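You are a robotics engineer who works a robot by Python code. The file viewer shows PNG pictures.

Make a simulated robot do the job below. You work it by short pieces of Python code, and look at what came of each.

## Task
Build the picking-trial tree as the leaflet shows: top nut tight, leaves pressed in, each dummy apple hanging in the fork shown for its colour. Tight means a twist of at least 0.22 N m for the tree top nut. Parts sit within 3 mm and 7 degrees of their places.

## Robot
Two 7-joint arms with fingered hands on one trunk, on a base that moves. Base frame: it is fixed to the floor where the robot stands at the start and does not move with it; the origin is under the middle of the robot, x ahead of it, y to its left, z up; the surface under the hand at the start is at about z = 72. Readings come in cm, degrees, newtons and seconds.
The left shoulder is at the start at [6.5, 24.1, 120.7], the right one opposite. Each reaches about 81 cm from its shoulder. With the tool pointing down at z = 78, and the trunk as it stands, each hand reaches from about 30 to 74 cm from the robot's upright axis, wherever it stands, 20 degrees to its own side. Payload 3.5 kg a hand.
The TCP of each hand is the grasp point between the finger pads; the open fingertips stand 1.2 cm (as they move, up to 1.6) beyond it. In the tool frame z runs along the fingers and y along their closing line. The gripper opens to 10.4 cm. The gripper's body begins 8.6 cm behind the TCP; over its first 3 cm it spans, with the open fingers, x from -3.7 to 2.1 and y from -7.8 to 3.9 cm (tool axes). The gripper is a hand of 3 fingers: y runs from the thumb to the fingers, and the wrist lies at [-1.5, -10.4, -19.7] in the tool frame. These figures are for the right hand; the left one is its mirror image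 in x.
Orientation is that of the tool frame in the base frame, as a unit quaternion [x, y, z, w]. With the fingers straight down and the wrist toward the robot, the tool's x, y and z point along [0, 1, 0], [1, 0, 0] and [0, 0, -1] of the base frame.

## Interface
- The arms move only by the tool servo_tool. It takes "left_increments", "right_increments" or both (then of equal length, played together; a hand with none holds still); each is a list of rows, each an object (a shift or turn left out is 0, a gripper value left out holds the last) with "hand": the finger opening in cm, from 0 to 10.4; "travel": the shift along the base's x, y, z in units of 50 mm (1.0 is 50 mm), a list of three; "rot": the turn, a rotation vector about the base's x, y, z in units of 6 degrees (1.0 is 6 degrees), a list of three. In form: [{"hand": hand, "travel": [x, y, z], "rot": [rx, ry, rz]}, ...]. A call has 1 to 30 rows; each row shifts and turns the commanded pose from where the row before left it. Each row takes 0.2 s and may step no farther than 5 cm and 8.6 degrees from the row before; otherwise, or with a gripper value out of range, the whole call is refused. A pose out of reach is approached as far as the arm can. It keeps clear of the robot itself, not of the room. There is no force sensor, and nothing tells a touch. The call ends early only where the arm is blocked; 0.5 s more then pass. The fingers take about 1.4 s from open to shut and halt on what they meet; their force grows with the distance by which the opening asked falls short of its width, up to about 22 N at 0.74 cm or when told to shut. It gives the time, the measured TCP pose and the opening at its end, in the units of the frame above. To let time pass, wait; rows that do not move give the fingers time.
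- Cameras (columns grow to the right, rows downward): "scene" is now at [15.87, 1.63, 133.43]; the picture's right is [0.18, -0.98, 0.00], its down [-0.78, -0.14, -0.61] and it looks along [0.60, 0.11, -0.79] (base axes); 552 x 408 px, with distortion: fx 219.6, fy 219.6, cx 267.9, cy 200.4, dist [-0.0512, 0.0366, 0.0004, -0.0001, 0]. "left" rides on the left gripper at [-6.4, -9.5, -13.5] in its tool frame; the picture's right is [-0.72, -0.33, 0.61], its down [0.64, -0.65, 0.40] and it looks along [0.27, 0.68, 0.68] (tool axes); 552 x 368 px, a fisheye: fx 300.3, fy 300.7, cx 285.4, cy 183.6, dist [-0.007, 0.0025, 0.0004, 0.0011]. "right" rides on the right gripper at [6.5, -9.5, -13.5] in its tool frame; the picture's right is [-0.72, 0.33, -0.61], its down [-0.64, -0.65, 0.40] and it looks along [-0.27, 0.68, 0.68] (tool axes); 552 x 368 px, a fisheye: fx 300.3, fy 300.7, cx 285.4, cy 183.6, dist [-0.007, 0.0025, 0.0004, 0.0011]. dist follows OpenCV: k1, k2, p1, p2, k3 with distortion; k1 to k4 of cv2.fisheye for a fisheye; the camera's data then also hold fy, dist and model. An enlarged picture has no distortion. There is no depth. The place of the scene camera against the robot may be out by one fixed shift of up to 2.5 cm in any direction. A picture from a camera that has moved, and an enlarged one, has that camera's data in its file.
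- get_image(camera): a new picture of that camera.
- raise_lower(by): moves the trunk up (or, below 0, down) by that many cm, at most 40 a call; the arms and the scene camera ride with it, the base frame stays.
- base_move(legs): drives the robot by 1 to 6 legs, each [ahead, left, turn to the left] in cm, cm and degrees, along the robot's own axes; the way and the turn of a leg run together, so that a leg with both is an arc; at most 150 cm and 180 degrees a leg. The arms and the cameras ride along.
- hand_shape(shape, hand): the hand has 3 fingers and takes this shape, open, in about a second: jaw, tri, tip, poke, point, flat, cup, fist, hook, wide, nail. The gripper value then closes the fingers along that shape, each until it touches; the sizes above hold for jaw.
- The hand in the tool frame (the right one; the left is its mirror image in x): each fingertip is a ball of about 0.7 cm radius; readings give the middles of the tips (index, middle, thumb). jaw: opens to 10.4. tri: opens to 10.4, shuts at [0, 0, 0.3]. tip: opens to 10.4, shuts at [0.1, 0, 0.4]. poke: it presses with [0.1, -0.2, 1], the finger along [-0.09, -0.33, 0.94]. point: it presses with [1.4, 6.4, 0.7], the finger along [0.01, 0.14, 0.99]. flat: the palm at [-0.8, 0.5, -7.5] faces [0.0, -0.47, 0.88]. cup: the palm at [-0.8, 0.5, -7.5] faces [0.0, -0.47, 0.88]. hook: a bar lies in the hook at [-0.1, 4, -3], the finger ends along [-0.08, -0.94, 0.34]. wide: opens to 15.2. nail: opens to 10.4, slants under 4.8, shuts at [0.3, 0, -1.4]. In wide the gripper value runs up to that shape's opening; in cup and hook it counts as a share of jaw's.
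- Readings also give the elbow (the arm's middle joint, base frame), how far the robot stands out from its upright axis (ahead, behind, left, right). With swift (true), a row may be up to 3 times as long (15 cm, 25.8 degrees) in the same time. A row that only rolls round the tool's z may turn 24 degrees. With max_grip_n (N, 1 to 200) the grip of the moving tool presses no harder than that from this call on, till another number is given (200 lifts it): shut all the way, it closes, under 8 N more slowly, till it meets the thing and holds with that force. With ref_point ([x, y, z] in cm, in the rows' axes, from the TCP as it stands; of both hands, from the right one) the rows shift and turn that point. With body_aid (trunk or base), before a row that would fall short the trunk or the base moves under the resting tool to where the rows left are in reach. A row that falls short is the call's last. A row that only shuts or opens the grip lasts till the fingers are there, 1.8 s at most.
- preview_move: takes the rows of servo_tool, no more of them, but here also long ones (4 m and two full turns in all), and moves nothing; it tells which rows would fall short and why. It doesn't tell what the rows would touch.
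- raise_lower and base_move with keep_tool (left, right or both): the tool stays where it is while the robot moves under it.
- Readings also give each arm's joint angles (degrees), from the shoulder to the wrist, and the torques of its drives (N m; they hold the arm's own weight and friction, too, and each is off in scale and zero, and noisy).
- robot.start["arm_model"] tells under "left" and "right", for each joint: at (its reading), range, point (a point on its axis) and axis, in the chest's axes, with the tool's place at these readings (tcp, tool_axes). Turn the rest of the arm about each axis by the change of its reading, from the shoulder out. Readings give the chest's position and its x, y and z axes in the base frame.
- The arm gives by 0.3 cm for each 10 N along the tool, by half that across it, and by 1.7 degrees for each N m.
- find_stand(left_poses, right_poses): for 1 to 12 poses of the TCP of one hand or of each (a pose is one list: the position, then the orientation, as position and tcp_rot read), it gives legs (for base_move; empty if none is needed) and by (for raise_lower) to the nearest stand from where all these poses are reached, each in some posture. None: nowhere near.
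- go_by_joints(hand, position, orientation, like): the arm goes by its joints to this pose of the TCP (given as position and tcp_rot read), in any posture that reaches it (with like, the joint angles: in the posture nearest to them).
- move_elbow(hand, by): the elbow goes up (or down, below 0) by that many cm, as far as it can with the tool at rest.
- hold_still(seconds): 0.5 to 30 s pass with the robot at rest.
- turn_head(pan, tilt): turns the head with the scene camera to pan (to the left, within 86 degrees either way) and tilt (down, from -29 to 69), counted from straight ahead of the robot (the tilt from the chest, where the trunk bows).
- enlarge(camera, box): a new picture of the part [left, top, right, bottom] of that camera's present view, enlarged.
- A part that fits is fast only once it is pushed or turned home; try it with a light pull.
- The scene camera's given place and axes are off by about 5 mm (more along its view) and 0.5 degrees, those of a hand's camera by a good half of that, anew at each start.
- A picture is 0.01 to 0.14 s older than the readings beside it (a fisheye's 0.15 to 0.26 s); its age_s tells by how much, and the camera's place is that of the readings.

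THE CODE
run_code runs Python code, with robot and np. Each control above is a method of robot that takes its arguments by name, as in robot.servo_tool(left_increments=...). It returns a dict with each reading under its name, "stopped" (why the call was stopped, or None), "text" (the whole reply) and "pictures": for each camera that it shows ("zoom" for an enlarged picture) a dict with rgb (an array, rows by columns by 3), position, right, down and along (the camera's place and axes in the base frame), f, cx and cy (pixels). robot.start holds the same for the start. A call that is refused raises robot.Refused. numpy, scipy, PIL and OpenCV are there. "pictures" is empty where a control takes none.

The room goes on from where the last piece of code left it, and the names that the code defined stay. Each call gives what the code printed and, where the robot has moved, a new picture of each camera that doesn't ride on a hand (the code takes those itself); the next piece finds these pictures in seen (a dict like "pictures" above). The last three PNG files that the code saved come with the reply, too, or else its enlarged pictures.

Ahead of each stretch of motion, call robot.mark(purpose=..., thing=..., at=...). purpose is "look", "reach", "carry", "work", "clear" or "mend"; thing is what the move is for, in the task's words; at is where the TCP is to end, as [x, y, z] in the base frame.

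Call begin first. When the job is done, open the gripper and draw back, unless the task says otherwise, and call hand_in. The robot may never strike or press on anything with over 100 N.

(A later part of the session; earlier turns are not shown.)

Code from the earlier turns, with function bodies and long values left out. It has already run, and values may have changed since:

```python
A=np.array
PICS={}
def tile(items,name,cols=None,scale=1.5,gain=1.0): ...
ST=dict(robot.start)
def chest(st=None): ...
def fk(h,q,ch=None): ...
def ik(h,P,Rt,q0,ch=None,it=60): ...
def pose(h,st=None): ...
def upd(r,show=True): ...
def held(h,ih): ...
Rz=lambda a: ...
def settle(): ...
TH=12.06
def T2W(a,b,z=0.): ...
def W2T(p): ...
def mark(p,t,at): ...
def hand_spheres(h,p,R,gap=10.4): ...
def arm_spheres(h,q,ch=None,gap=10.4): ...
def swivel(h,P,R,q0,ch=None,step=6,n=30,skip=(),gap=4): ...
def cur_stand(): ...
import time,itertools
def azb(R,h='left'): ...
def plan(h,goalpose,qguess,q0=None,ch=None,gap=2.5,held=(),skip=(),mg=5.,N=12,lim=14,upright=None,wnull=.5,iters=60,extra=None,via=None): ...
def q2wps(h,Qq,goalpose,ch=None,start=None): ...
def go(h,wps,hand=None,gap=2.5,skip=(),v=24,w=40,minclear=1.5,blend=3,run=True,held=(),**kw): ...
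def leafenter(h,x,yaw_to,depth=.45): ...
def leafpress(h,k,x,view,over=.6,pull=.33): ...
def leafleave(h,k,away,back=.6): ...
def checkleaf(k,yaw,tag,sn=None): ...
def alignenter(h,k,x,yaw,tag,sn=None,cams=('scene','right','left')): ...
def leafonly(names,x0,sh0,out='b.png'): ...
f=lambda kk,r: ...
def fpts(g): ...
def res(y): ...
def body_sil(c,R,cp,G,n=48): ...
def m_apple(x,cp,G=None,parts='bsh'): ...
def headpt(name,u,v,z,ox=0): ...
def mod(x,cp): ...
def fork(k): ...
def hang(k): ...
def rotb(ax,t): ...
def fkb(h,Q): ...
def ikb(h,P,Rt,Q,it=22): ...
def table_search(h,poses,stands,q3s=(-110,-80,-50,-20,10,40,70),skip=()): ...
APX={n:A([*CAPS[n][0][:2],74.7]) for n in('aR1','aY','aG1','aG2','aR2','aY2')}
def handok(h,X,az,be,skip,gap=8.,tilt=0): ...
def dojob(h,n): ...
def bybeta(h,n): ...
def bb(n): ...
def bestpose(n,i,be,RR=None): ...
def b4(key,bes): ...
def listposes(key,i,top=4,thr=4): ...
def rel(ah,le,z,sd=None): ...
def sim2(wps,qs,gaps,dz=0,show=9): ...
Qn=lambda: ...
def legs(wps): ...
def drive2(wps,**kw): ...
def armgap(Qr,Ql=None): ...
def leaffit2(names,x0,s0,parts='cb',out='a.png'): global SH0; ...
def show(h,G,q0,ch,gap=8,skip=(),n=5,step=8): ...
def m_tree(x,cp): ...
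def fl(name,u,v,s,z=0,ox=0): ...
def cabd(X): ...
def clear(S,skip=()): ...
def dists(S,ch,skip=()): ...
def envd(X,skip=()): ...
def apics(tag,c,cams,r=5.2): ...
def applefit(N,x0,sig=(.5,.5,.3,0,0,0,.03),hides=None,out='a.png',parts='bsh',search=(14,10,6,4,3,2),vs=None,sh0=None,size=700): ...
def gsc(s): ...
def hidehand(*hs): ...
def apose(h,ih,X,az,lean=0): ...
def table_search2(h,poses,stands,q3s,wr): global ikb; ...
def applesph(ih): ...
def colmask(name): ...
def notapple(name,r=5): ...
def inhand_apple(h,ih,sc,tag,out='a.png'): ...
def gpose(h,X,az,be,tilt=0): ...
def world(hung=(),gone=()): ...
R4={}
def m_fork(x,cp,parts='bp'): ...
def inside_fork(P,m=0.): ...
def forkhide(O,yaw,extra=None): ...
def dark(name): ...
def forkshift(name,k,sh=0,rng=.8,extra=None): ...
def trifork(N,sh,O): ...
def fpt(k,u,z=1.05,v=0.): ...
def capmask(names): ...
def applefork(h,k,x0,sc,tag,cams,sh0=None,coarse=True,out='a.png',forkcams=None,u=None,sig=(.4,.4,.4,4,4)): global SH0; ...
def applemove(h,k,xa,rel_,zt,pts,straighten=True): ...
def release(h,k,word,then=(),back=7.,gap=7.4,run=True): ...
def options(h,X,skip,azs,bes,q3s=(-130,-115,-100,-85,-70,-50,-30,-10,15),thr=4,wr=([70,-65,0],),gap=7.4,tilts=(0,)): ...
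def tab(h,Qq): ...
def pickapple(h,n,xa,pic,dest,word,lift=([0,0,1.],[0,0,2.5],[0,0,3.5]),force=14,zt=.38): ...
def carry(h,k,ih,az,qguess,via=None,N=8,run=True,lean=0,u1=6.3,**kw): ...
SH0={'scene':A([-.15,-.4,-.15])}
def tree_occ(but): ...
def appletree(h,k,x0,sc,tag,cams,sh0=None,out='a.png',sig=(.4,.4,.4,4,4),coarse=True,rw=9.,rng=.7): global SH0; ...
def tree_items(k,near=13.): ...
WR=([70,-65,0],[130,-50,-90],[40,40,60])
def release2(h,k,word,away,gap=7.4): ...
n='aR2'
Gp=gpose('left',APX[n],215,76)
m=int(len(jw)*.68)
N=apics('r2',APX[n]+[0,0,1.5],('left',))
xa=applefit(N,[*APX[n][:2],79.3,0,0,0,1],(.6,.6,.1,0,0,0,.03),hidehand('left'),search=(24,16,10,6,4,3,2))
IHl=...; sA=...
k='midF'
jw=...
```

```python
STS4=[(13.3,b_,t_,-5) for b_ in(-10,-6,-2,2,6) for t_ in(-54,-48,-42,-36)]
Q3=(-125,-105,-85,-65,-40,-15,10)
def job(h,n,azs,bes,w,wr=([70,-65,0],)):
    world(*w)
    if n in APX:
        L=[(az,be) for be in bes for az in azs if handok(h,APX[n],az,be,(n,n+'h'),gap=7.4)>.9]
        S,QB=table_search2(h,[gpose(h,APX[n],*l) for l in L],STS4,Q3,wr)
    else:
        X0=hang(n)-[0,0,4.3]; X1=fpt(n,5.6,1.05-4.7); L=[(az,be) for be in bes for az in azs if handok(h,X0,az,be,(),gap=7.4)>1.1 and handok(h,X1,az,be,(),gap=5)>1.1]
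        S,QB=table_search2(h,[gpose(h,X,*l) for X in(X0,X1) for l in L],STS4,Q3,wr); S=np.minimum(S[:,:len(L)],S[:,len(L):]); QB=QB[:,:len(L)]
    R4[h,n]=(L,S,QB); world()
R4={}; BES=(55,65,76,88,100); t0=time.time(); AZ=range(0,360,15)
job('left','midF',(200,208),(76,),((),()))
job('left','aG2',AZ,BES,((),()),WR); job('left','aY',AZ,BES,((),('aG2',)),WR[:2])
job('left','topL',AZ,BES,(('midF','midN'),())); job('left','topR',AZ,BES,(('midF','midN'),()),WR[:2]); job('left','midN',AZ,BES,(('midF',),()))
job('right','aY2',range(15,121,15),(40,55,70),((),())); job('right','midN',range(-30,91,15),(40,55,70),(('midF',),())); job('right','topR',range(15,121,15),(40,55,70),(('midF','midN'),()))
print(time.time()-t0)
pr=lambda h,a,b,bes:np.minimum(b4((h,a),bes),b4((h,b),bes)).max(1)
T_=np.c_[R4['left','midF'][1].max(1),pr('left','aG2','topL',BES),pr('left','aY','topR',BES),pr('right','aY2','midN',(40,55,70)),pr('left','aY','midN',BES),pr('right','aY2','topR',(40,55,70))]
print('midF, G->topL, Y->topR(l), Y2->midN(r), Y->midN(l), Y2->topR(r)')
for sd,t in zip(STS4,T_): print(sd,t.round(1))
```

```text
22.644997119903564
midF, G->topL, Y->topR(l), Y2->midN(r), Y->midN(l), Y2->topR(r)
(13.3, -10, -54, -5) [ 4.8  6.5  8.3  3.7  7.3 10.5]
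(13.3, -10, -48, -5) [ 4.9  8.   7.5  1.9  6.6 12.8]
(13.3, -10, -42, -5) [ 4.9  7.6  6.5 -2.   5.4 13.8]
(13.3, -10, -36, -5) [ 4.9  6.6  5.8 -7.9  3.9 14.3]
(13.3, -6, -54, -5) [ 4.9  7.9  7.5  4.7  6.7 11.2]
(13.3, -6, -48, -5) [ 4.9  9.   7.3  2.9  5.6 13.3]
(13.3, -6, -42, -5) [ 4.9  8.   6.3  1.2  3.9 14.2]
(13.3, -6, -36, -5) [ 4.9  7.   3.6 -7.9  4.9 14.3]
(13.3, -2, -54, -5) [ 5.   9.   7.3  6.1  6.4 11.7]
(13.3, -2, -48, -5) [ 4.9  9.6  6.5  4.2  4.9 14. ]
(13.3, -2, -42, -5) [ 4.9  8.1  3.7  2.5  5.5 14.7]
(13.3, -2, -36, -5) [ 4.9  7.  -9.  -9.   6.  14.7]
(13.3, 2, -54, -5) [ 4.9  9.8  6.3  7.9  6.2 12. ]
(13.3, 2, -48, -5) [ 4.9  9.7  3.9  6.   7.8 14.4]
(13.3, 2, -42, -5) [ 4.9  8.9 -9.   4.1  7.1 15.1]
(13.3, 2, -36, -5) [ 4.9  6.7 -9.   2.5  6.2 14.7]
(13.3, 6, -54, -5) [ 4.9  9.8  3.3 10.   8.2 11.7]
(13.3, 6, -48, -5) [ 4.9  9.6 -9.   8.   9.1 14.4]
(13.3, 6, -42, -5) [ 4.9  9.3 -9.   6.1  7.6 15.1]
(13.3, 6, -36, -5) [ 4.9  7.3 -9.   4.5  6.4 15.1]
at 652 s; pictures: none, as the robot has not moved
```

```python
i=STS4.index((13.3,6,-48,-5))
for key in [('left','midF'),('left','aG2'),('left','topL'),('left','aY'),('left','midN'),('right','aY2'),('right','topR')]: listposes(key,i,top=3,thr=4.5 if key[1]=='midF' else 6.3 if key[0]=='left' else 11)
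```

```text
midF (208, 76) 4.9 [102, 42, -105, 83, 85, -38, 35]
    aG2 (75, 55) 7.1 [31, 95, -85, 95, 87, -76, -132]
    aG2 (90, 55) 6.5 [12, 93, -65, 84, 102, -77, -134]
    aG2 (75, 65) 9.3 [-30, 106, -40, 94, -70, 54, 31]
    aG2 (60, 65) 8.3 [-34, 110, -40, 103, -86, 48, 36]
    aG2 (90, 65) 6.5 [-28, 102, -40, 84, 122, -61, -152]
    aG2 (60, 76) 8.6 [-1, 105, -65, 98, -80, 53, 16]
    aG2 (75, 76) 8.4 [27, 101, -85, 90, -72, 63, 17]
    aG2 (165, 76) 7.9 [-25, 92, -65, 53, 18, 79, 25]
    aG2 (45, 88) 9.1 [-6, 107, -65, 97, -75, 47, -8]
    aG2 (60, 88) 8.9 [23, 103, -85, 90, -69, 59, -6]
    aG2 (150, 88) 8.6 [-32, 97, -65, 61, 25, 74, 0]
    aG2 (30, 100) 9.6 [-5, 106, -65, 94, -73, 50, -31]
    aG2 (120, 100) 8.9 [-29, 97, -65, 61, 14, 74, -26]
    aG2 (15, 100) 8.5 [-6, 108, -65, 101, -89, 46, -27]
    topL (285, 88) 6.4 [134, 16, -125, 112, 92, -88, 149]
    topL (105, 100) 10.7 [98, 48, -85, 98, 122, -73, -75]
    topL (120, 100) 10.0 [114, 52, -105, 105, 124, -55, -63]
    topL (90, 100) 9.8 [98, 43, -85, 90, 126, -83, -90]
    aY (210, 55) 8.0 [-7, 96, -65, 76, 29, 60, 71]
    aY (60, 55) 7.3 [85, 73, -125, 102, 85, -91, -117]
    aY (75, 55) 7.3 [86, 72, -125, 93, 97, -89, -116]
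    aY (210, 65) 8.1 [-12, 102, -65, 88, 42, 50, 54]
    aY (60, 65) 7.9 [71, 80, -105, 103, 85, -91, -128]
    aY (45, 65) 6.9 [86, 79, -125, 110, 76, -90, -131]
    aY (195, 76) 8.8 [-9, 106, -65, 94, 38, 43, 41]
    aY (60, 76) 8.4 [72, 85, -105, 102, 90, -87, -141]
    aY (45, 76) 7.7 [71, 85, -105, 108, 80, -88, -146]
    aY (180, 88) 8.5 [-10, 108, -65, 99, 41, 39, 18]
    aY (150, 88) 7.0 [86, 105, -125, 91, 142, -54, -121]
    aY (195, 88) 6.4 [-15, 110, -65, 104, 65, 40, 8]
    aY (150, 100) 9.1 [-6, 107, -65, 97, 23, 42, 2]
    aY (165, 100) 7.4 [-13, 110, -65, 102, 48, 41, -8]
    aY (135, 100) 6.4 [85, 107, -125, 93, 143, -54, -142]
    midN (195, 88) 7.7 [105, 22, -105, 114, 52, -62, 79]
    midN (195, 100) 9.1 [105, 15, -105, 113, 50, -75, 78]
    midN (180, 100) 8.5 [105, 20, -105, 115, 50, -64, 63]
    midN (210, 100) 7.9 [105, 10, -105, 110, 53, -84, 91]
    aY2 (45, 40) 15.4 [30, 45, -40, 83, 98, -29, 3]
    aY2 (30, 40) 15.4 [23, 47, -40, 95, 53, -18, 55]
    aY2 (60, 40) 14.7 [38, 39, -40, 68, 110, -49, -18]
    aY2 (75, 55) 14.5 [44, 37, -40, 69, 94, -59, -22]
    aY2 (60, 55) 14.5 [51, 49, -65, 82, 99, -31, -1]
    aY2 (45, 55) 14.5 [60, 55, -85, 93, 57, -16, 58]
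    aY2 (45, 70) 13.9 [49, 50, -65, 100, 38, -41, 60]
    aY2 (60, 70) 13.8 [36, 41, -40, 93, 57, -49, 16]
    aY2 (90, 70) 13.8 [46, 35, -40, 73, 82, -64, -30]
    topR (45, 40) 14.4 [88, 27, -85, 83, 68, -30, 77]
    topR (60, 40) 12.8 [90, 23, -85, 68, 112, -34, 27]
    topR (30, 40) 11.7 [87, 27, -85, 93, 37, -43, 114]
    topR (45, 55) 12.5 [80, 19, -65, 82, 54, -57, 68]
    topR (60, 55) 12.4 [94, 21, -85, 71, 90, -42, 41]
at 652 s; pictures: none, as the robot has not moved
```

```python
i=STS4.index((13.3,6,-42,-5))
for key in [('left','aG2'),('left','topL'),('left','aY'),('left','midN')]: listposes(key,i,top=3,thr=4.5 if key[1] in('topL','midN') else 6.5)
```

```text
aG2 (90, 55) 6.5 [81, 86, -125, 83, 96, -85, -132]
    aG2 (75, 65) 7.1 [-8, 95, -40, 93, 92, -76, -143]
    aG2 (75, 76) 8.4 [-15, 101, -40, 90, -72, 65, 19]
    aG2 (60, 76) 7.9 [-18, 104, -40, 98, -83, 60, 19]
    aG2 (165, 76) 7.1 [-36, 95, -40, 57, 5, 75, 34]
    aG2 (45, 88) 8.9 [-27, 110, -40, 97, -75, 50, -6]
    aG2 (60, 88) 8.9 [-24, 107, -40, 90, -63, 56, -6]
    aG2 (135, 88) 8.0 [-5, 97, -65, 65, -11, 70, 11]
    aG2 (30, 100) 9.3 [-25, 108, -40, 94, -74, 54, -28]
    aG2 (15, 100) 8.5 [-28, 112, -40, 101, -87, 48, -26]
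    aG2 (45, 100) 8.0 [13, 99, -65, 87, -75, 69, -23]
    topL (330, 55) 6.1 [130, -3, -125, 103, 96, -97, -153]
    topL (285, 88) 7.3 [134, 8, -125, 105, 94, -84, 144]
    topL (270, 88) 7.0 [135, 12, -125, 112, 86, -79, 136]
    topL (255, 88) 5.3 [117, 25, -105, 117, 67, -92, 120]
    topL (120, 100) 11.4 [113, 41, -105, 98, 128, -55, -67]
    topL (105, 100) 10.7 [98, 38, -85, 90, 122, -74, -77]
    topL (90, 100) 9.8 [99, 33, -85, 82, 125, -85, -92]
    aY (75, 55) 7.3 [87, 63, -125, 89, 98, -91, -117]
    aY (60, 55) 7.3 [87, 63, -125, 98, 87, -93, -118]
    aY (60, 65) 7.3 [90, 69, -125, 99, 90, -89, -128]
    aY (75, 65) 6.8 [90, 69, -125, 92, 100, -87, -125]
    aY (45, 65) 6.7 [88, 70, -125, 107, 79, -91, -132]
    aY (60, 76) 7.5 [76, 76, -105, 98, 90, -91, -141]
    aY (45, 76) 7.3 [91, 75, -125, 105, 84, -88, -145]
    aY (210, 76) 6.7 [-46, 119, -40, 100, 73, 49, 27]
    aY (150, 88) 7.0 [67, 96, -105, 91, 143, -53, -119]
    aY (165, 100) 7.6 [-43, 120, -40, 102, 61, 46, -14]
    midN (195, 88) 8.2 [105, 14, -105, 108, 55, -59, 75]
    midN (180, 88) 6.1 [122, 9, -125, 106, 65, -30, 69]
    midN (180, 100) 8.9 [105, 12, -105, 108, 53, -60, 59]
    midN (195, 100) 7.5 [105, 8, -105, 107, 52, -71, 74]
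    midN (165, 100) 7.5 [105, 16, -105, 107, 59, -49, 39]
at 652 s; pictures: none, as the robot has not moved
```

```python
S4=(13.3,6.5,-45); az=208
GM=apose('left',IHl,T2W(72,5,96.5),az+8)
Qq=plan('left',GM,[100,55,-108,105,80,-30,35],held=applesph(IHl),gap=5,N=10,upright=IHl[1][:,2],via=[[70,98,-97,105,25,20,55]],mg=6.); tab('left',Qq)
jw=q2wps('left',Qq,GM); q=go('left',jw,gap=5,held=applesph(IHl),run=False)
sim2([S4],{'left':q,'right':Qn()['right']},{'left':5,'right':7.4},show=10)
```

```text
plan cost 13.4 t 2.2 min clear [5.4, 5.9, 6.2, 6.3, 5.9, 5.4, 5.7, 6.0, 6.0, 6.0, 5.9]
[[ 39 108 -78  81  -9  49  95  72  42  86  50  52 122]
 [ 40 107 -79  86  -6  44  94  72  39  85  50  52 121]
 [ 42 106 -80  91  -3  38  92  72  36  84  50  52 121]
 [ 45 105 -82  96   1  30  89  72  32  84  50  52 120]
 [ 50 104 -84 102   8  20  85  73  28  84  50  52 119]
 [ 58 101 -88 109  14   7  81  73  23  84  50  52 118]
 [ 61  96 -88 115  28  -9  74  73  18  84  52  51 116]
 [ 62  90 -82 117  42 -22  64  73  14  84  54  49 114]
 [ 67  84 -78 117  57 -33  52  72  11  86  56  47 113]
 [ 72  79 -76 114  71 -42  37  72   8  89  58  45 113]
 [ 78  73 -73 109  84 -49  22  72   5  92  59  42 112]]
rows 12 err 0.02 margin 27 q [ 50.  67. -39. 109.  77. -61.  20.] {'leaflet': 3.8} every row is in reach
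left {'leaflet': 3.8, 'wall': 5.9} tcp [71. -9. 92.] elbow [ 63.  30. 107.]
right {'aY2h': 9.8} tcp [ 32. -52.  91.] elbow [ -6. -44. 108.]
at 652 s; pictures: scene
```

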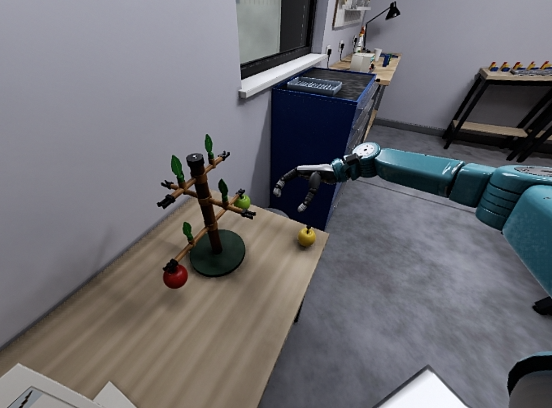

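```python
R1=pose('left')[1]
for mid,azm in(((71,33,99),213),((70,36,103),213),((70,34,100),195),((70,34,100),230)):
    W=[(T2W(*mid),apose('left',IHl,[0,0,0],azm)[1]),(T2W(71,16,mid[2]),apose('left',IHl,[0,0,0],(azm+216)/2)[1]),apose('left',IHl,T2W(72,5,101),216)]
    q=go('left',W,gap=5,held=applesph(IHl),run=False,blend=5); print('   elbow',W2T(fk('left',q,chest())[2][3]).round(0),clear(arm_spheres('left',q,chest(),5))['leaflet'])
```

```text
rows 13 err 0.01 margin 10 q [-23. 137.   4. 109. -15.  13. 152.] {} every row is in reach
   elbow [ 58.  34. 133.] 14.6
rows 14 err 0.02 margin 9 q [-23. 138.   3. 109.  -8.  13. 146.] {} every row is in reach
   elbow [ 57.  34. 133.] 14.6
rows 13 err 0.02 margin 11 q [-23. 135.   6. 109. -25.  14. 161.] {} every row is in reach
   elbow [ 58.  35. 132.] 14.6
rows 13 err 0.01 margin 8 q [-23. 139.   2. 109.  -3.  13. 142.] {} every row is in reach
   elbow [ 57.  34. 134.] 14.6
at 652 s; pictures: scene
```

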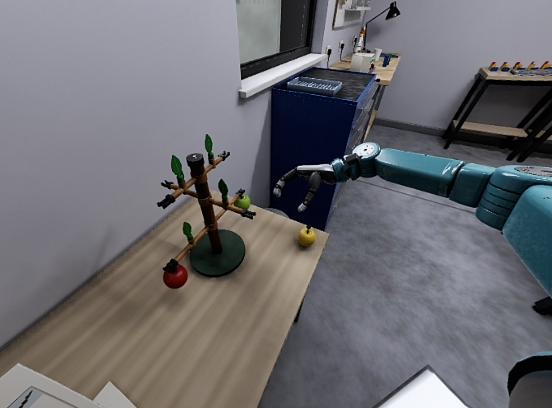

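```python
QI=A([[53,106,-87,87,0,48,82],[60,104,-91,96,9,40,69],[67,101,-95,103,18,30,55],[73,97,-98,109,28,19,41],[80,93,-102,113,39,7,25],[86,88,-105,115,51,-5,9]],float)
WI=[fk('left',q,chest())[:2] for q in QI]; print([azb(R) for _,R in WI])
for azm,b_,z_ in((195,2,94.5),(205,2,94.5),(185,3,93)):
    W=WI+[apose('left',IHl,T2W(73,b_,z_),azm)]
    q=go('left',W,gap=5,held=applesph(IHl),run=False,v=20,w=30); print('   elbow',W2T(fk('left',q,chest())[2][3]).round(0)); sim2([S4],{'left':q},{'left':5},show=10)
```

```text
[(-151, 71, 14), (-155, 64, 24), (-159, 60, 30), (-162, 58, 32), (-165, 59, 28), (-170, 64, 21)]
rows 19 err 0.02 margin 29 q [ 91.  63. -91.  91. 110. -48. -16.] {'wall': 2.9} every row is in reach
   elbow [ 62.  37. 113.]
left {'leaflet': 9.5, 'wall': 2.8} tcp [ 71. -12.  90.] elbow [ 66.  25. 113.]
rows 19 err 0.02 margin 29 q [ 92.  66. -92.  97.  99. -44.   2.] {'wall': 4.5} every row is in reach
   elbow [ 62.  39. 114.]
left {'leaflet': 9.6, 'wall': 4.5} tcp [ 71. -12.  90.] elbow [ 65.  26. 114.]
rows 19 err 0.02 margin 29 q [ 92.  61. -94.  84. 120. -52. -34.] {'wall': 0.9} every row is in reach
   elbow [ 62.  36. 113.]
left {'leaflet': 9.4, 'wall': 0.8} tcp [ 71. -11.  89.] elbow [ 66.  24. 113.]
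at 652 s; pictures: scene
```

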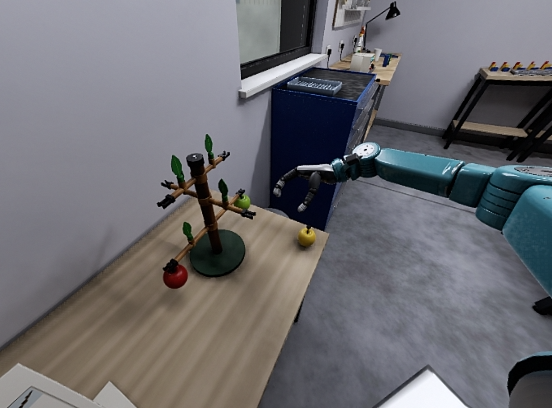

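```python
go('left',WI[:5],gap=5,held=applesph(IHl),minclear=3.5,v=20,w=30); print(W2T(ST['left_elbow']))
W=WI[5:]+[apose('left',IHl,T2W(71.5,2,95),208)]
go('left',W,gap=5,held=applesph(IHl),minclear=3.5,v=20,w=30); print(W2T(ST['left_elbow']),ST['left_finger_gap'])
sim2([S4],Qn(),{'left':5,'right':7.4},show=10)
```

```text
rows 11 err 0.02 margin 31 q [ 76.  93. -98. 113.  40.   7.  24.] {} every row is in reach
left at [74.38 13.54 88.55] err [-0.12  0.05  0.12] [-0.1  0.1  0.2] gap 4.72 q [ 77.  94. -99. 114.  40.   6.  25.] t 654.6
[ 52.83  50.05 114.62]
rows 11 err 0.02 margin 28 q [ 74.  67. -69. 103.  87. -51.  12.] {} every row is in reach
left at [71.37  1.9  90.68] err [-0.01 -0.04 -0.07] [-0.2 -0.2  0.1] gap 4.67 q [ 51.  58. -38. 103.  77. -65.  10.] t 658.5
[ 59.19  38.31 104.38] 4.67
right {'aY2h': 9.8} tcp [ 32. -52.  91.] elbow [ -6. -44. 108.]
left {'leaflet': 1.7, 'wall': 6.4} tcp [ 70. -12.  91.] elbow [ 63.  26. 104.]
at 658 s; pictures: scene
```

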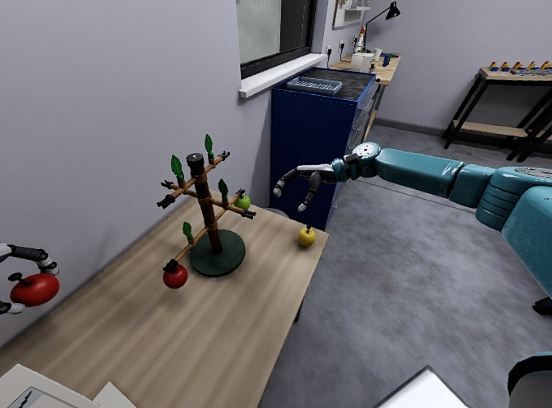

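```python
print(W2T(np.array(ST['left_elbow'])), ST['left_elbow'])
print(cur_stand())
print(Qn())
```

```text
[ 59.19  38.31 104.38] [49.88, 49.83, 104.38]
[ 12.94  11.75 -36.76  -4.85]
{'right': array([ 68.8,  62.5, -72.7,  74.5, 144.4, -51.1, -18.5]), 'left': array([ 51.1,  58.2, -37.6, 103.1,  77. , -64.7,  10.1])}
at 658 s; pictures: none, as the robot has not moved
```

```python
from PIL import Image
for c in ('scene','left'):
    p=robot.get_image(camera=c)['pictures'][c]
    Image.fromarray(np.asarray(p['rgb']).astype('uint8')).resize((1104,int(p['rgb'].shape[0]*2)),Image.LANCZOS).save(f'{c}.png')
print(clear(arm_spheres('left',Qn()['left'],chest(),5)))
```

```text
{'leaflet': 1.7, 'table': 17.2, 'wall': 6.4, 'post': 29.4, 'aY': 22.3, 'aG2': 21.3, 'brL': 18.6, 'brM': 25.8, 'aY2': 57.2, 'brT': 23.1, 'rack': 33.0, 'LlonL': 23.9, 'LmidF': 27.7, 'LmidN': 34.2, 'LtopR': 35.8, 'LtopL': 27.8, 'LlonR': 36.8, 'aG2h': 18.8, 'aYh': 21.2, 'aY2h': 58.2, 'AlonR': 43.1, 'AlonL': 18.7, 'cab': 43.9}
at 658 s; pictures: scene.png, left.png
```

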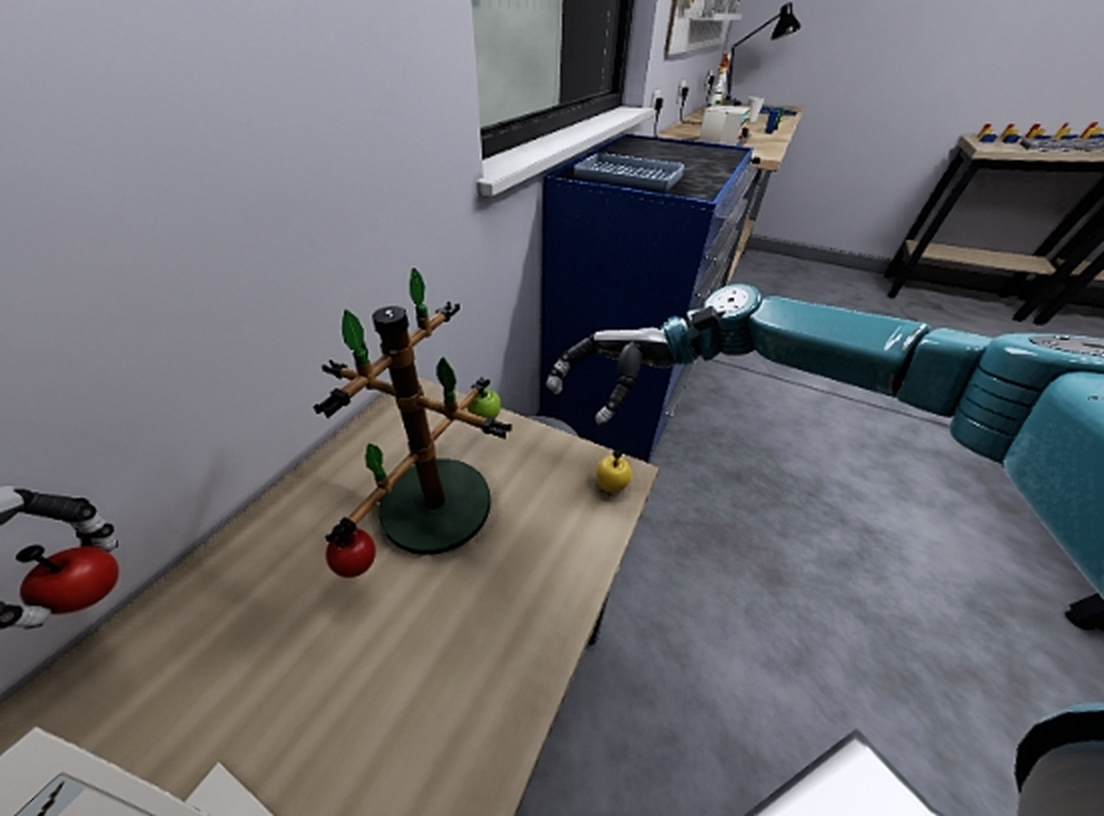

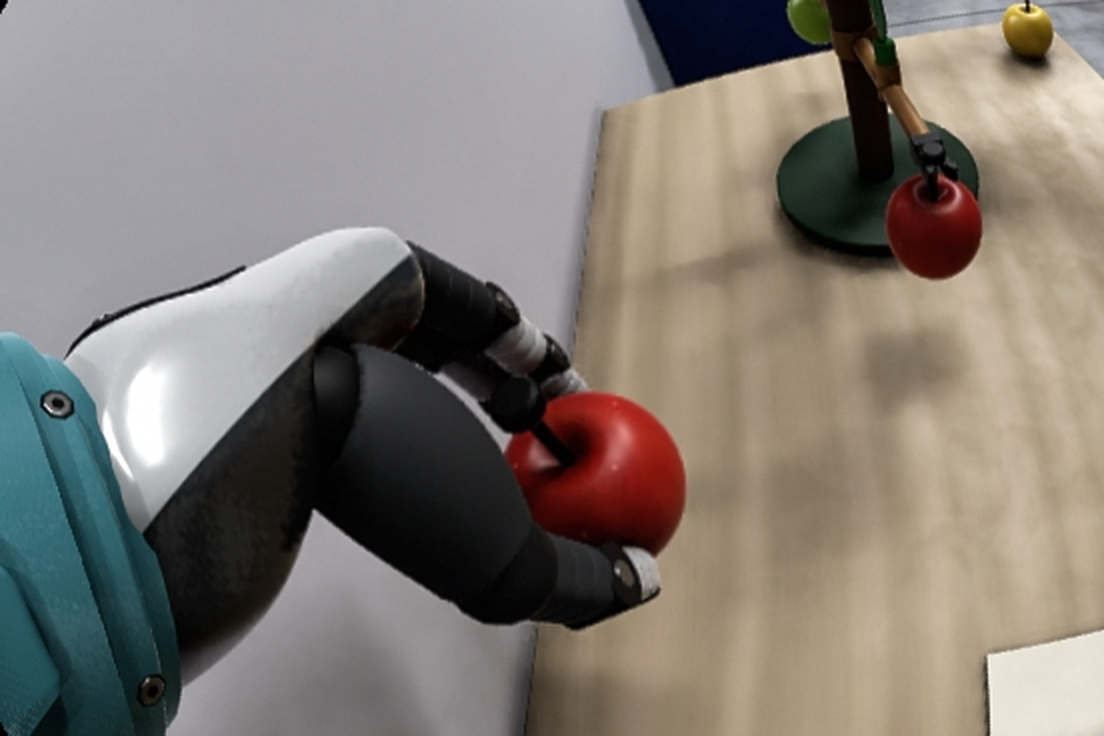

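```python
h='left'
for q,mg,el in swivel(h,*pose(h),Qn()[h],step=4,n=14):
    c=clear(arm_spheres(h,q,chest(),5)); print(q.round(0),round(mg),W2T(el).round(1),{k_:v for k_,v in c.items() if v<9})
S4=(13.3,6.5,-45)
sim2([S4],Qn(),{'left':5,'right':7.4})
```

```text
[  40.    9.   17.  103.   36. -110.  -19.] 5 [51.3 20.5 91.8] {'leaflet': -5.1, 'wall': 6.3}
[  39.   13.   13.  103.   40. -108.  -16.] 7 [51.9 22.4 91.8] {'leaflet': -5.5, 'wall': 6.3}
[  39.   17.   10.  103.   44. -105.  -12.] 10 [52.6 24.2 92.1] {'leaflet': -5.9, 'wall': 6.3}
[  38.   21.    7.  103.   48. -101.   -9.] 14 [53.2 26.  92.5] {'leaflet': -5.8, 'wall': 6.3}
[ 37.  25.   3. 103.  52. -98.  -6.] 17 [53.9 27.8 93.1] {'leaflet': -5.5, 'wall': 6.3}
[ 37.  30.  -0. 103.  55. -94.  -3.] 21 [54.6 29.5 93.9] {'leaflet': -5.3, 'wall': 6.3}
[ 38.  34.  -4. 103.  59. -91.  -1.] 24 [55.3 31.2 94.9] {'leaflet': -5.2, 'wall': 6.3}
[ 38.  38.  -8. 103.  62. -87.   1.] 28 [56.  32.7 96. ] {'leaflet': -5.2, 'wall': 6.3}
[ 39.  42. -12. 103.  65. -83.   3.] 32 [56.7 34.  97.3] {'leaflet': -4.6, 'wall': 6.3}
[ 41.  46. -17. 103.  68. -79.   5.] 36 [57.3 35.3 98.7] {'leaflet': -3.4, 'wall': 6.3}
[ 42.  49. -22. 103.  70. -75.   7.] 40 [ 57.9  36.3 100.1] {'leaflet': -2.1, 'wall': 6.3}
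[ 45.  53. -27. 103.  73. -71.   8.] 41 [ 58.4  37.2 101.5] {'leaflet': -0.8, 'wall': 6.3}
[ 48.  56. -32. 103.  75. -68.   9.] 41 [ 58.8  37.9 102.9] {'leaflet': 0.5, 'wall': 6.3}
[ 51.  58. -37. 103.  77. -64.  10.] 41 [ 59.3  38.4 104.3] {'leaflet': 1.7, 'wall': 6.3}
[ 55.  61. -43. 103.  79. -61.  10.] 41 [ 59.6  38.8 105.6] {'leaflet': 2.8, 'wall': 6.3}
[ 59.  62. -49. 103.  81. -59.  11.] 41 [ 59.9  39.1 106.8] {'leaflet': 3.9, 'wall': 6.3}
[ 63.  64. -55. 103.  83. -56.  11.] 41 [ 60.2  39.4 107.9] {'leaflet': 4.9, 'wall': 6.3}
[ 67.  65. -61. 103.  84. -54.  12.] 41 [ 60.4  39.5 108.9] {'leaflet': 5.8, 'wall': 6.3}
[ 72.  66. -67. 103.  86. -51.  12.] 41 [ 60.6  39.6 109.9] {'leaflet': 6.6, 'wall': 6.3}
[ 76.  67. -73. 103.  87. -49.  12.] 41 [ 60.7  39.6 110.9] {'leaflet': 7.3, 'wall': 6.3}
[ 81.  67. -79. 103.  88. -47.  12.] 41 [ 60.9  39.6 111.8] {'leaflet': 8.1, 'wall': 6.3}
[ 86.  67. -85. 103.  90. -45.  12.] 41 [ 61.   39.6 112.7] {'leaflet': 8.8, 'wall': 6.3}
[ 90.  68. -90. 103.  91. -43.  12.] 41 [ 61.1  39.5 113.5] {'wall': 6.3}
[ 95.  67. -96. 103.  93. -41.  12.] 41 [ 61.3  39.4 114.4] {'wall': 6.3}
[ 100.   67. -102.  103.   94.  -39.   12.] 41 [ 61.3  39.3 115.3] {'wall': 6.3}
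[ 105.   67. -108.  103.   96.  -37.   12.] 39 [ 61.4  39.1 116.1] {'wall': 6.3}
[ 109.   66. -114.  103.   98.  -35.   11.] 33 [ 61.5  38.8 117.1] {'wall': 6.3}
right {} tcp [ 32. -52.  91.] elbow [ -6. -44. 108.]
left {'leaflet': 1.7, 'wall': 6.4} tcp [ 70. -12.  91.] elbow [ 63.  26. 104.]
at 658 s; pictures: none, as the robot has not moved
```

```python
mark('carry','red dummy apple',hang('midF')-[0,0,4.4])
r=upd(robot.move_elbow(hand='left',by=9)); print(r.get('stopped'),W2T(A(ST['left_elbow'])).round(1),Qn()['left'].round(0),ST['left_finger_gap'])
c=clear(arm_spheres('left',Qn()['left'],chest(),5)); print({k_:v for k_,v in c.items() if v<12})
sim2([S4],Qn(),{'left':5,'right':7.4},show=12)
if c['leaflet']>5:
    drive2([S4]); settle()
    print(W2T(pose('left')[0]).round(1),Qn())
    jw=carry('left','midF',IHl,206,[102,30,-105,70,90,-40,25],u1=5.6)
```

```text
None [ 61.3  39.4 112.9] [ 87.  67. -86. 103.  90. -45.  13.] 4.71
{'leaflet': 8.9, 'wall': 6.1}
right {'brL': 11.7, 'aY2h': 9.7, 'AlonR': 11.8} tcp [ 32. -52.  91.] elbow [ -6. -44. 108.]
left {'leaflet': 8.9, 'wall': 6.1, 'brM': 11.7} tcp [ 70. -12.  91.] elbow [ 65.  27. 113.]
stand [ 13.2   6.8 -45.2  -5. ] None t 661.5
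[ 69.9 -11.9  90.6] {'right': array([ 68.9,  62.6, -72.7,  74.7, 144.4, -51.1, -18.4]), 'left': array([ 86.7,  67.4, -85.6, 103.2,  89.8, -45.1,  12.8])}
plan cost 6.5 t 2.7 min clear [6.9, 6.9, 6.7, 6.5, 6.0, 5.5, 5.0, 4.4, 1.6]
[[ 87  67 -86 103  90 -45  13  70 -12  91  65  27 113]
 [ 86  66 -86 102  87 -44  17  70 -12  89  65  27 112]
 [ 85  65 -87 101  83 -42  20  71 -13  88  65  26 112]
 [ 84  64 -87 100  81 -41  24  71 -13  87  65  25 112]
 [ 84  62 -88  97  79 -41  26  72 -14  87  66  24 111]
 [ 84  58 -88  94  79 -42  26  72 -16  86  66  22 111]
 [ 85  53 -88  88  80 -44  25  73 -18  87  66  20 111]
 [ 88  45 -87  79  83 -47  21  73 -22  88  66  15 111]
 [ 90  34 -83  64  88 -49  14  74 -29  92  65   9 112]]
rows 8 err 0.01 margin 41 q [ 91.  34. -84.  64.  89. -49.  13.] {'wall': 3.6, 'brM': 1.6} every row is in reach
in [ 92.  36. -88.  77.  82. -48.  28.] 0.01 {'brM': 0.9, 'brT': 4.4, 'LmidF': 4.2, 'LtopL': 3.0}
release [ 91.  36. -88.  76.  81. -47.  28.] 0.01 {'brM': 1.7, 'brT': 3.9, 'LmidF': 4.6, 'LtopL': 3.0}
at 662 s; pictures: scene
```

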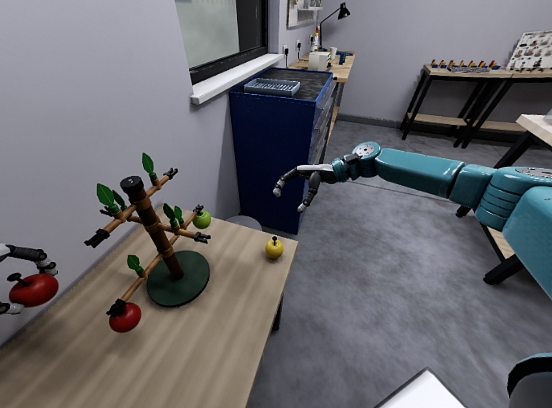

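```python
k='midF'; h='left'; az=206
for u in (0,.87,3.3,5.6): print(u,W2T(fpt(k,u)).round(1),W2T(apose(h,IHl,fpt(k,u),az)[0]).round(1))
print(W2T(held(h,IHl)[:3]).round(1))
G=apose(h,IHl,fpt(k,3.3),az); G1=apose(h,IHl,fpt(k,5.0,v=1.0),az); G1b=apose(h,IHl,fpt(k,5.0,v=-1.0),az)
print(W2T(G1[0]),W2T(G1b[0]))
for W in ([G1,G],[G1b,G],jw): go(h,W,gap=5,held=applesph(IHl),run=False)
```

```text
0 [ 68.5 -29.   95.8] [ 68.4 -29.   91.6]
0.87 [ 69.3 -28.9  95.8] [ 69.2 -29.   91.6]
3.3 [ 71.8 -28.9  95.8] [ 71.7 -28.9  91.6]
5.6 [ 74.1 -28.8  95.8] [ 73.9 -28.8  91.6]
[ 70.  -11.8  94.9]
[ 73.32 -27.85  91.56] [ 73.38 -29.85  91.56]
rows 7 err 0.01 margin 42 q [ 91.  35. -86.  70.  86. -48.  21.] {'wall': 4.4, 'brM': 0.2} every row is in reach
rows 8 err 0.02 margin 42 q [ 91.  35. -86.  70.  86. -48.  21.] {'wall': 4.3, 'brM': 0.2} every row is in reach
rows 8 err 0.02 margin 41 q [ 91.  35. -86.  70.  85. -48.  21.] {'wall': 3.8, 'brM': 0.2} every row is in reach
at 662 s; pictures: scene
```

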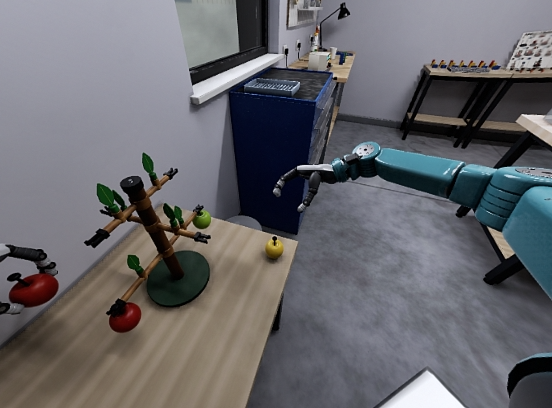

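```python
G1=apose(h,IHl,fpt(k,5.0,v=3.0),az); G=apose(h,IHl,fpt(k,3.9),az)
mark('carry','red dummy apple',apose(h,IHl,fpt(k,.87,.2),az)[0])
go(h,[G1,G],gap=5,held=applesph(IHl),minclear=.5,v=18); settle()
print(W2T(A(ST['left_elbow'])).round(1))
N=apics('mF1',fpt(k,2.,-.5),('left','scene','right'),r=6)
tile([Image.fromarray(PICS[m]['rgb']).resize((540,540)) for m in N],'a.png')
```

```text
rows 8 err 0.01 margin 42 q [ 91.  35. -86.  69.  86. -48.  19.] {'wall': 4.6, 'brM': 0.5} every row is in reach
left at [ 72.06 -29.06  91.75] err [-0.15 -0.2   0.19] [ 0.   0.2 -0.2] gap 4.7 q [ 91.  34. -85.  68.  86. -49.  18.] t 664.1
[ 65.3   9.8 111.6]
at 665 s; pictures: scene, a.png
```

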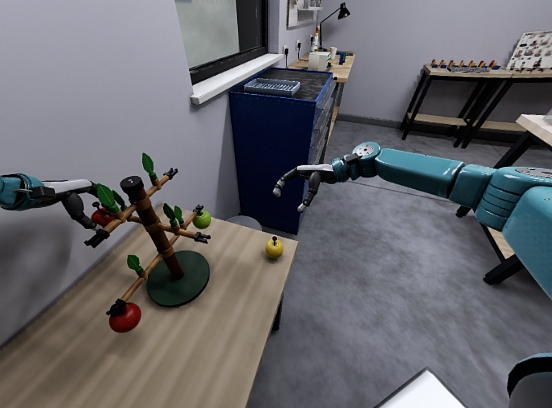

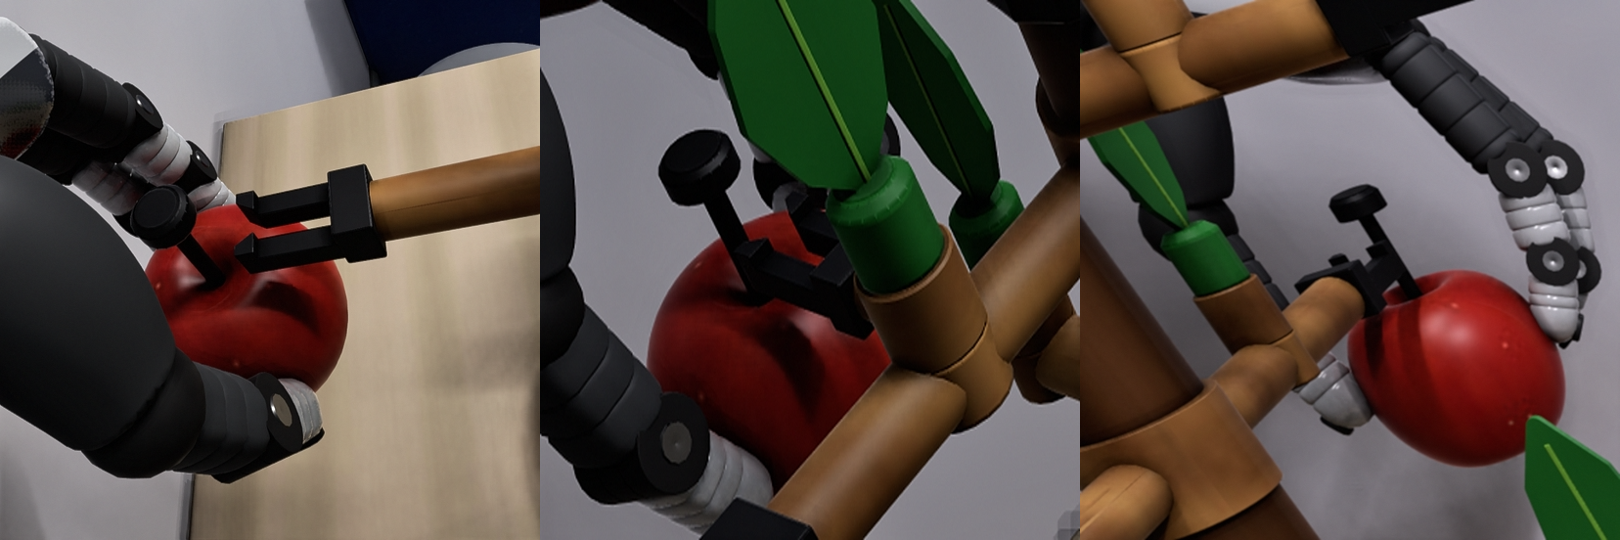

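```python
xa,rel_,zt=applefork(h,k,held(h,IHl),sA,'mF1',('left','right'),sh0=SH0)
print(SH0)
```

```text
fit [76.411, -13.2, 95.806, 1.062, -2.171, 73.008, -14.016, 94.755]
  sd [0.022, 0.021, 0.021, 0.184, 0.195, 0.02, 0.02, 0.02] inl ['40/44', '91/109', '31/39', '54/79', '4/7', '9/14'] {'left': [-0.04, 0.22, -0.13, -0.09, 0.07, -0.02], 'right': [0.03, 0.18, -0.09, 0.0, -0.08, -0.08]}
head under-side in the fork frame (out, left, up) [ 3.5  -0.03  1.05] lean out, left [-2.4 -0.5]
{'left': array([-0.04,  0.22, -0.13]), 'right': array([ 0.03,  0.18, -0.09])}
at 665 s; pictures: a.png
```

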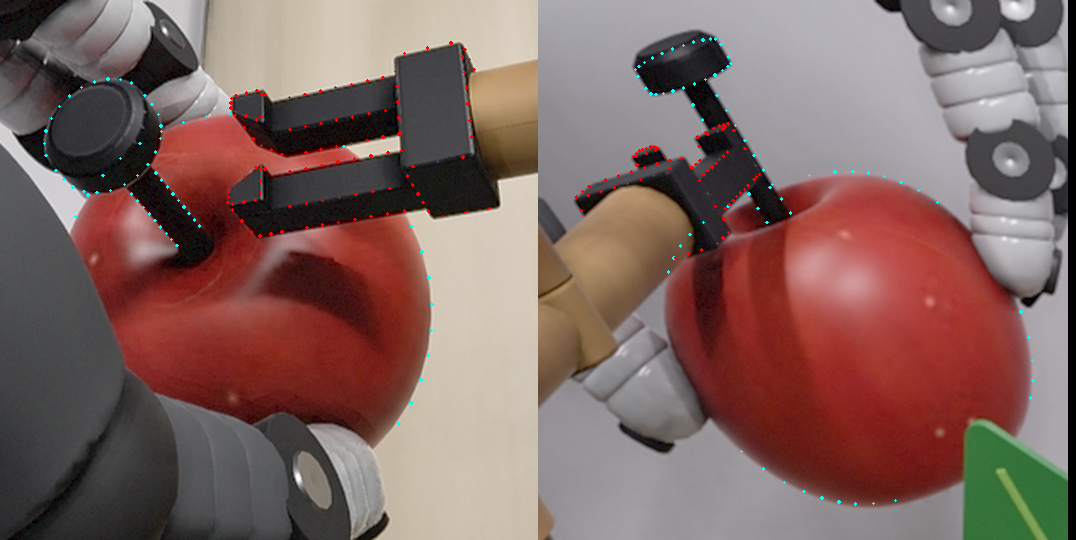

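```python
xg=applemove(h,k,xa,rel_,zt,[(2.8,0,1.05,2),(.95,0,1.0,4)])
xa,rel_,zt=applefork(h,k,xg,sA,'mF2',('left','right'),sh0=SH0)
```

```text
left at [ 74.02 -13.83  91.51] gap 4.7 tq [16.0, 1.29, 6.19, 1.09, 0.04, 0.71, 0.06]
fit [73.984, -13.697, 95.501, 0.158, -0.185, 73.004, -14.018, 94.756]
  sd [0.022, 0.021, 0.021, 0.228, 0.219, 0.02, 0.02, 0.02] inl ['20/30', '39/59', '26/33', '51/61', '5/5', '6/15'] {'left': [-0.05, 0.06, -0.15, 0.09, 0.06, -0.11], 'right': [0.43, 0.35, -0.16, -0.08, -0.03, -0.13]}
head under-side in the fork frame (out, left, up) [1.03 0.07 0.75] lean out, left [-0.2 -0.1]
at 667 s; pictures: scene, a.png
```

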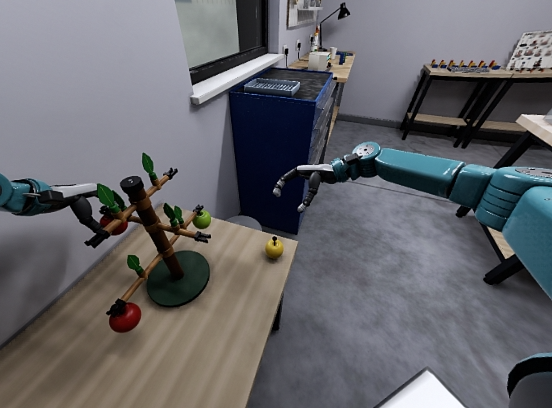

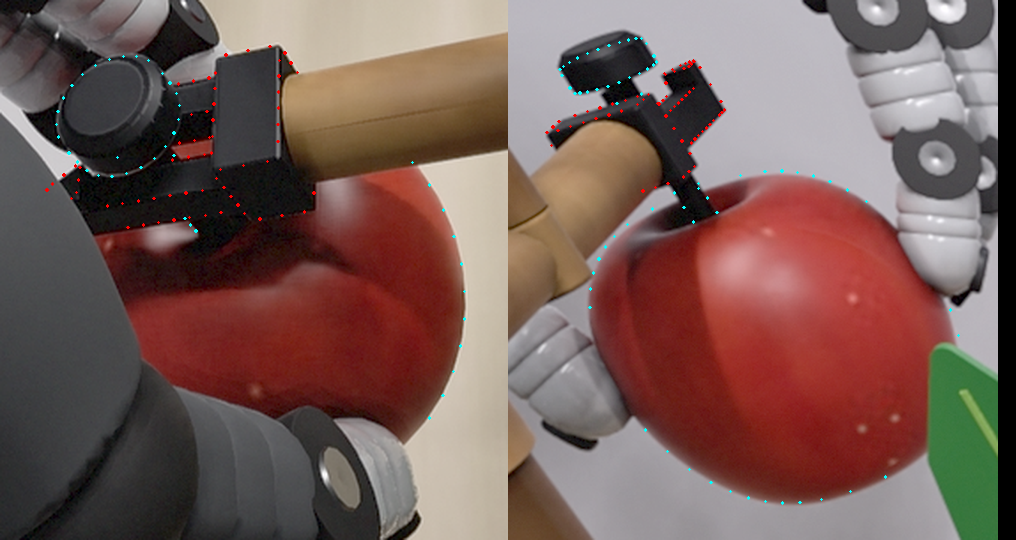

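```python
xg=applemove(h,k,xa,rel_,zt,[(.87,0,.22,3)],straighten=False)
xa,rel_,zt=applefork(h,k,xg,sA,'mF3',('left','right'),sh0=SH0)
```

```text
left at [ 73.81 -14.04  90.92] gap 4.7 tq [15.47, 0.47, 6.31, 1.26, 0.01, 0.75, 0.06]
fit [73.69, -13.885, 95.115, -0.288, -0.802, 73.003, -14.019, 94.755]
  sd [0.022, 0.021, 0.021, 0.231, 0.239, 0.02, 0.02, 0.02] inl ['20/26', '39/58', '21/27', '38/55', '5/5', '8/12'] {'left': [-0.04, 0.07, -0.18, -0.0, 0.01, -0.12], 'right': [0.87, 0.67, -0.24, -0.03, 0.06, -0.15]}
head under-side in the fork frame (out, left, up) [ 0.7  -0.04  0.36] lean out, left [-0.7  0.5]
at 668 s; pictures: scene, a.png
```

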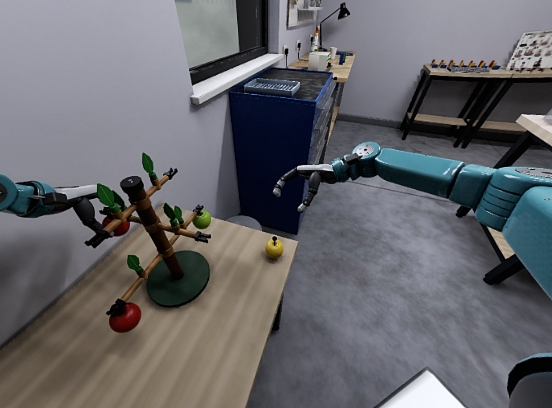

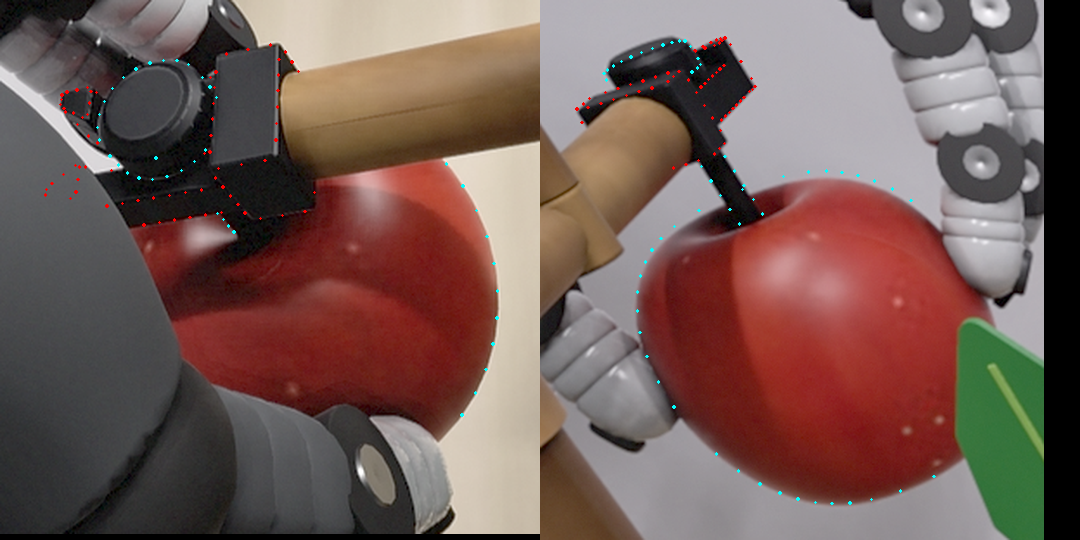

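```python
p,R=pose(h); print((Rz(-TH)@R).round(2))
release(h,k,'red dummy apple',run=False)
print(W2T(p-R[:,2]*7))
print({n:W2T(v).round(1) for n,v in APX.items()})
print('pick aY'); options('left',APX['aY'],('aY','aYh'),(60,90,120,150,165,180,195,210),(60,76,88),thr=3,wr=WR)
print('midN'); options('left',hang('midN')-[0,0,4.4],('brM',),(30,60,90,120,150,165,180,195,210,240),(60,76,88,100),thr=3,wr=WR)
```

```text
[[ 0.86  0.43 -0.26]
 [ 0.42 -0.9  -0.11]
 [-0.28 -0.02 -0.96]]
rows 5 err 0.01 margin 59 q [ 96.  37. -82.  72.  89. -55.  21.] {'brM': 1.6, 'LmidF': 4.6, 'LtopL': 3.8} every row is in reach
[ 71.1  -28.4   97.64]
{'aR1': array([64.2, 14.5, 74.8]), 'aY': array([65.3, 24.8, 74.8]), 'aG1': array([65.1, 33.7, 74.8]), 'aG2': array([62.7, 43.3, 74.8]), 'aR2': array([72.7, 43.5, 74.8]), 'aY2': array([ 34.3, -46.2,  74.8])}
pick aY
(60, 60, 0) 1.4 7.2 [80, 72, -115, 100, -94, 93, 58]
(90, 60, 0) 1.4 3.9 [81, 72, -115, 84, 106, -90, -117]
(180, 60, 0) 1.4 3.1 [-29, 85, -10, 71, 154, -67, -91]
(195, 60, 0) 1.4 6.2 [64, 94, -115, 77, -5, 56, 85]
(210, 60, 0) 1.4 8.1 [-19, 100, -50, 84, 31, 51, 67]
(60, 76, 0) 1.6 8.4 [83, 79, -115, 100, -88, 87, 40]
(90, 76, 0) 1.6 3.9 [95, 80, -130, 89, 113, -80, -132]
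(150, 76, 0) 1.6 3.8 [-13, 94, -30, 83, 149, -60, -115]
(165, 76, 0) 1.6 5.7 [-31, 105, -30, 86, 2, 51, 52]
(180, 76, 0) 1.6 8.1 [16, 100, -70, 90, -4, 44, 65]
(195, 76, 0) 1.6 8.7 [-21, 107, -50, 95, 38, 41, 42]
(210, 76, 0) 1.6 7.1 [-30, 111, -50, 101, 66, 43, 29]
(60, 88, 0) 1.8 6.3 [84, 84, -115, 96, -81, 84, 25]
(90, 88, 0) 1.8 3.9 [83, 87, -115, 89, -65, 78, 36]
(120, 88, 0) 1.8 4.4 [-11, 95, -30, 88, 137, -63, -136]
(150, 88, 0) 1.8 7.3 [76, 99, -115, 92, -36, 52, 60]
(165, 88, 0) 1.8 9.5 [-14, 106, -50, 95, 14, 40, 33]
(180, 88, 0) 1.8 8.5 [-23, 111, -50, 100, 44, 38, 18]
(195, 88, 0) 1.8 6.6 [-30, 114, -50, 105, 70, 40, 6]
(210, 88, 0) 1.8 4.5 [-34, 116, -50, 111, 92, 44, 0]
midN
(180, 88, 0) 1.3 6.1 [87, 22, -85, 107, 55, -64, 45]
(195, 88, 0) 1.1 8.4 [114, 14, -115, 109, 56, -52, 83]
(210, 88, 0) 0.9 9.8 [115, 10, -115, 109, 56, -62, 100]
(150, 100, 0) 1.5 4.9 [87, 23, -85, 106, 64, -58, 8]
(165, 100, 0) 2.5 7.5 [114, 16, -115, 109, 59, -42, 48]
(180, 100, 0) 3.5 9.1 [114, 12, -115, 110, 54, -53, 68]
(195, 100, 0) 3.3 9.5 [100, 12, -100, 108, 48, -76, 72]
(210, 100, 0) 3.0 9.4 [100, 7, -100, 105, 50, -86, 85]
(240, 100, 0) 1.0 4.8 [115, -8, -115, 92, 74, -86, 113]
at 668 s; pictures: scene
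```

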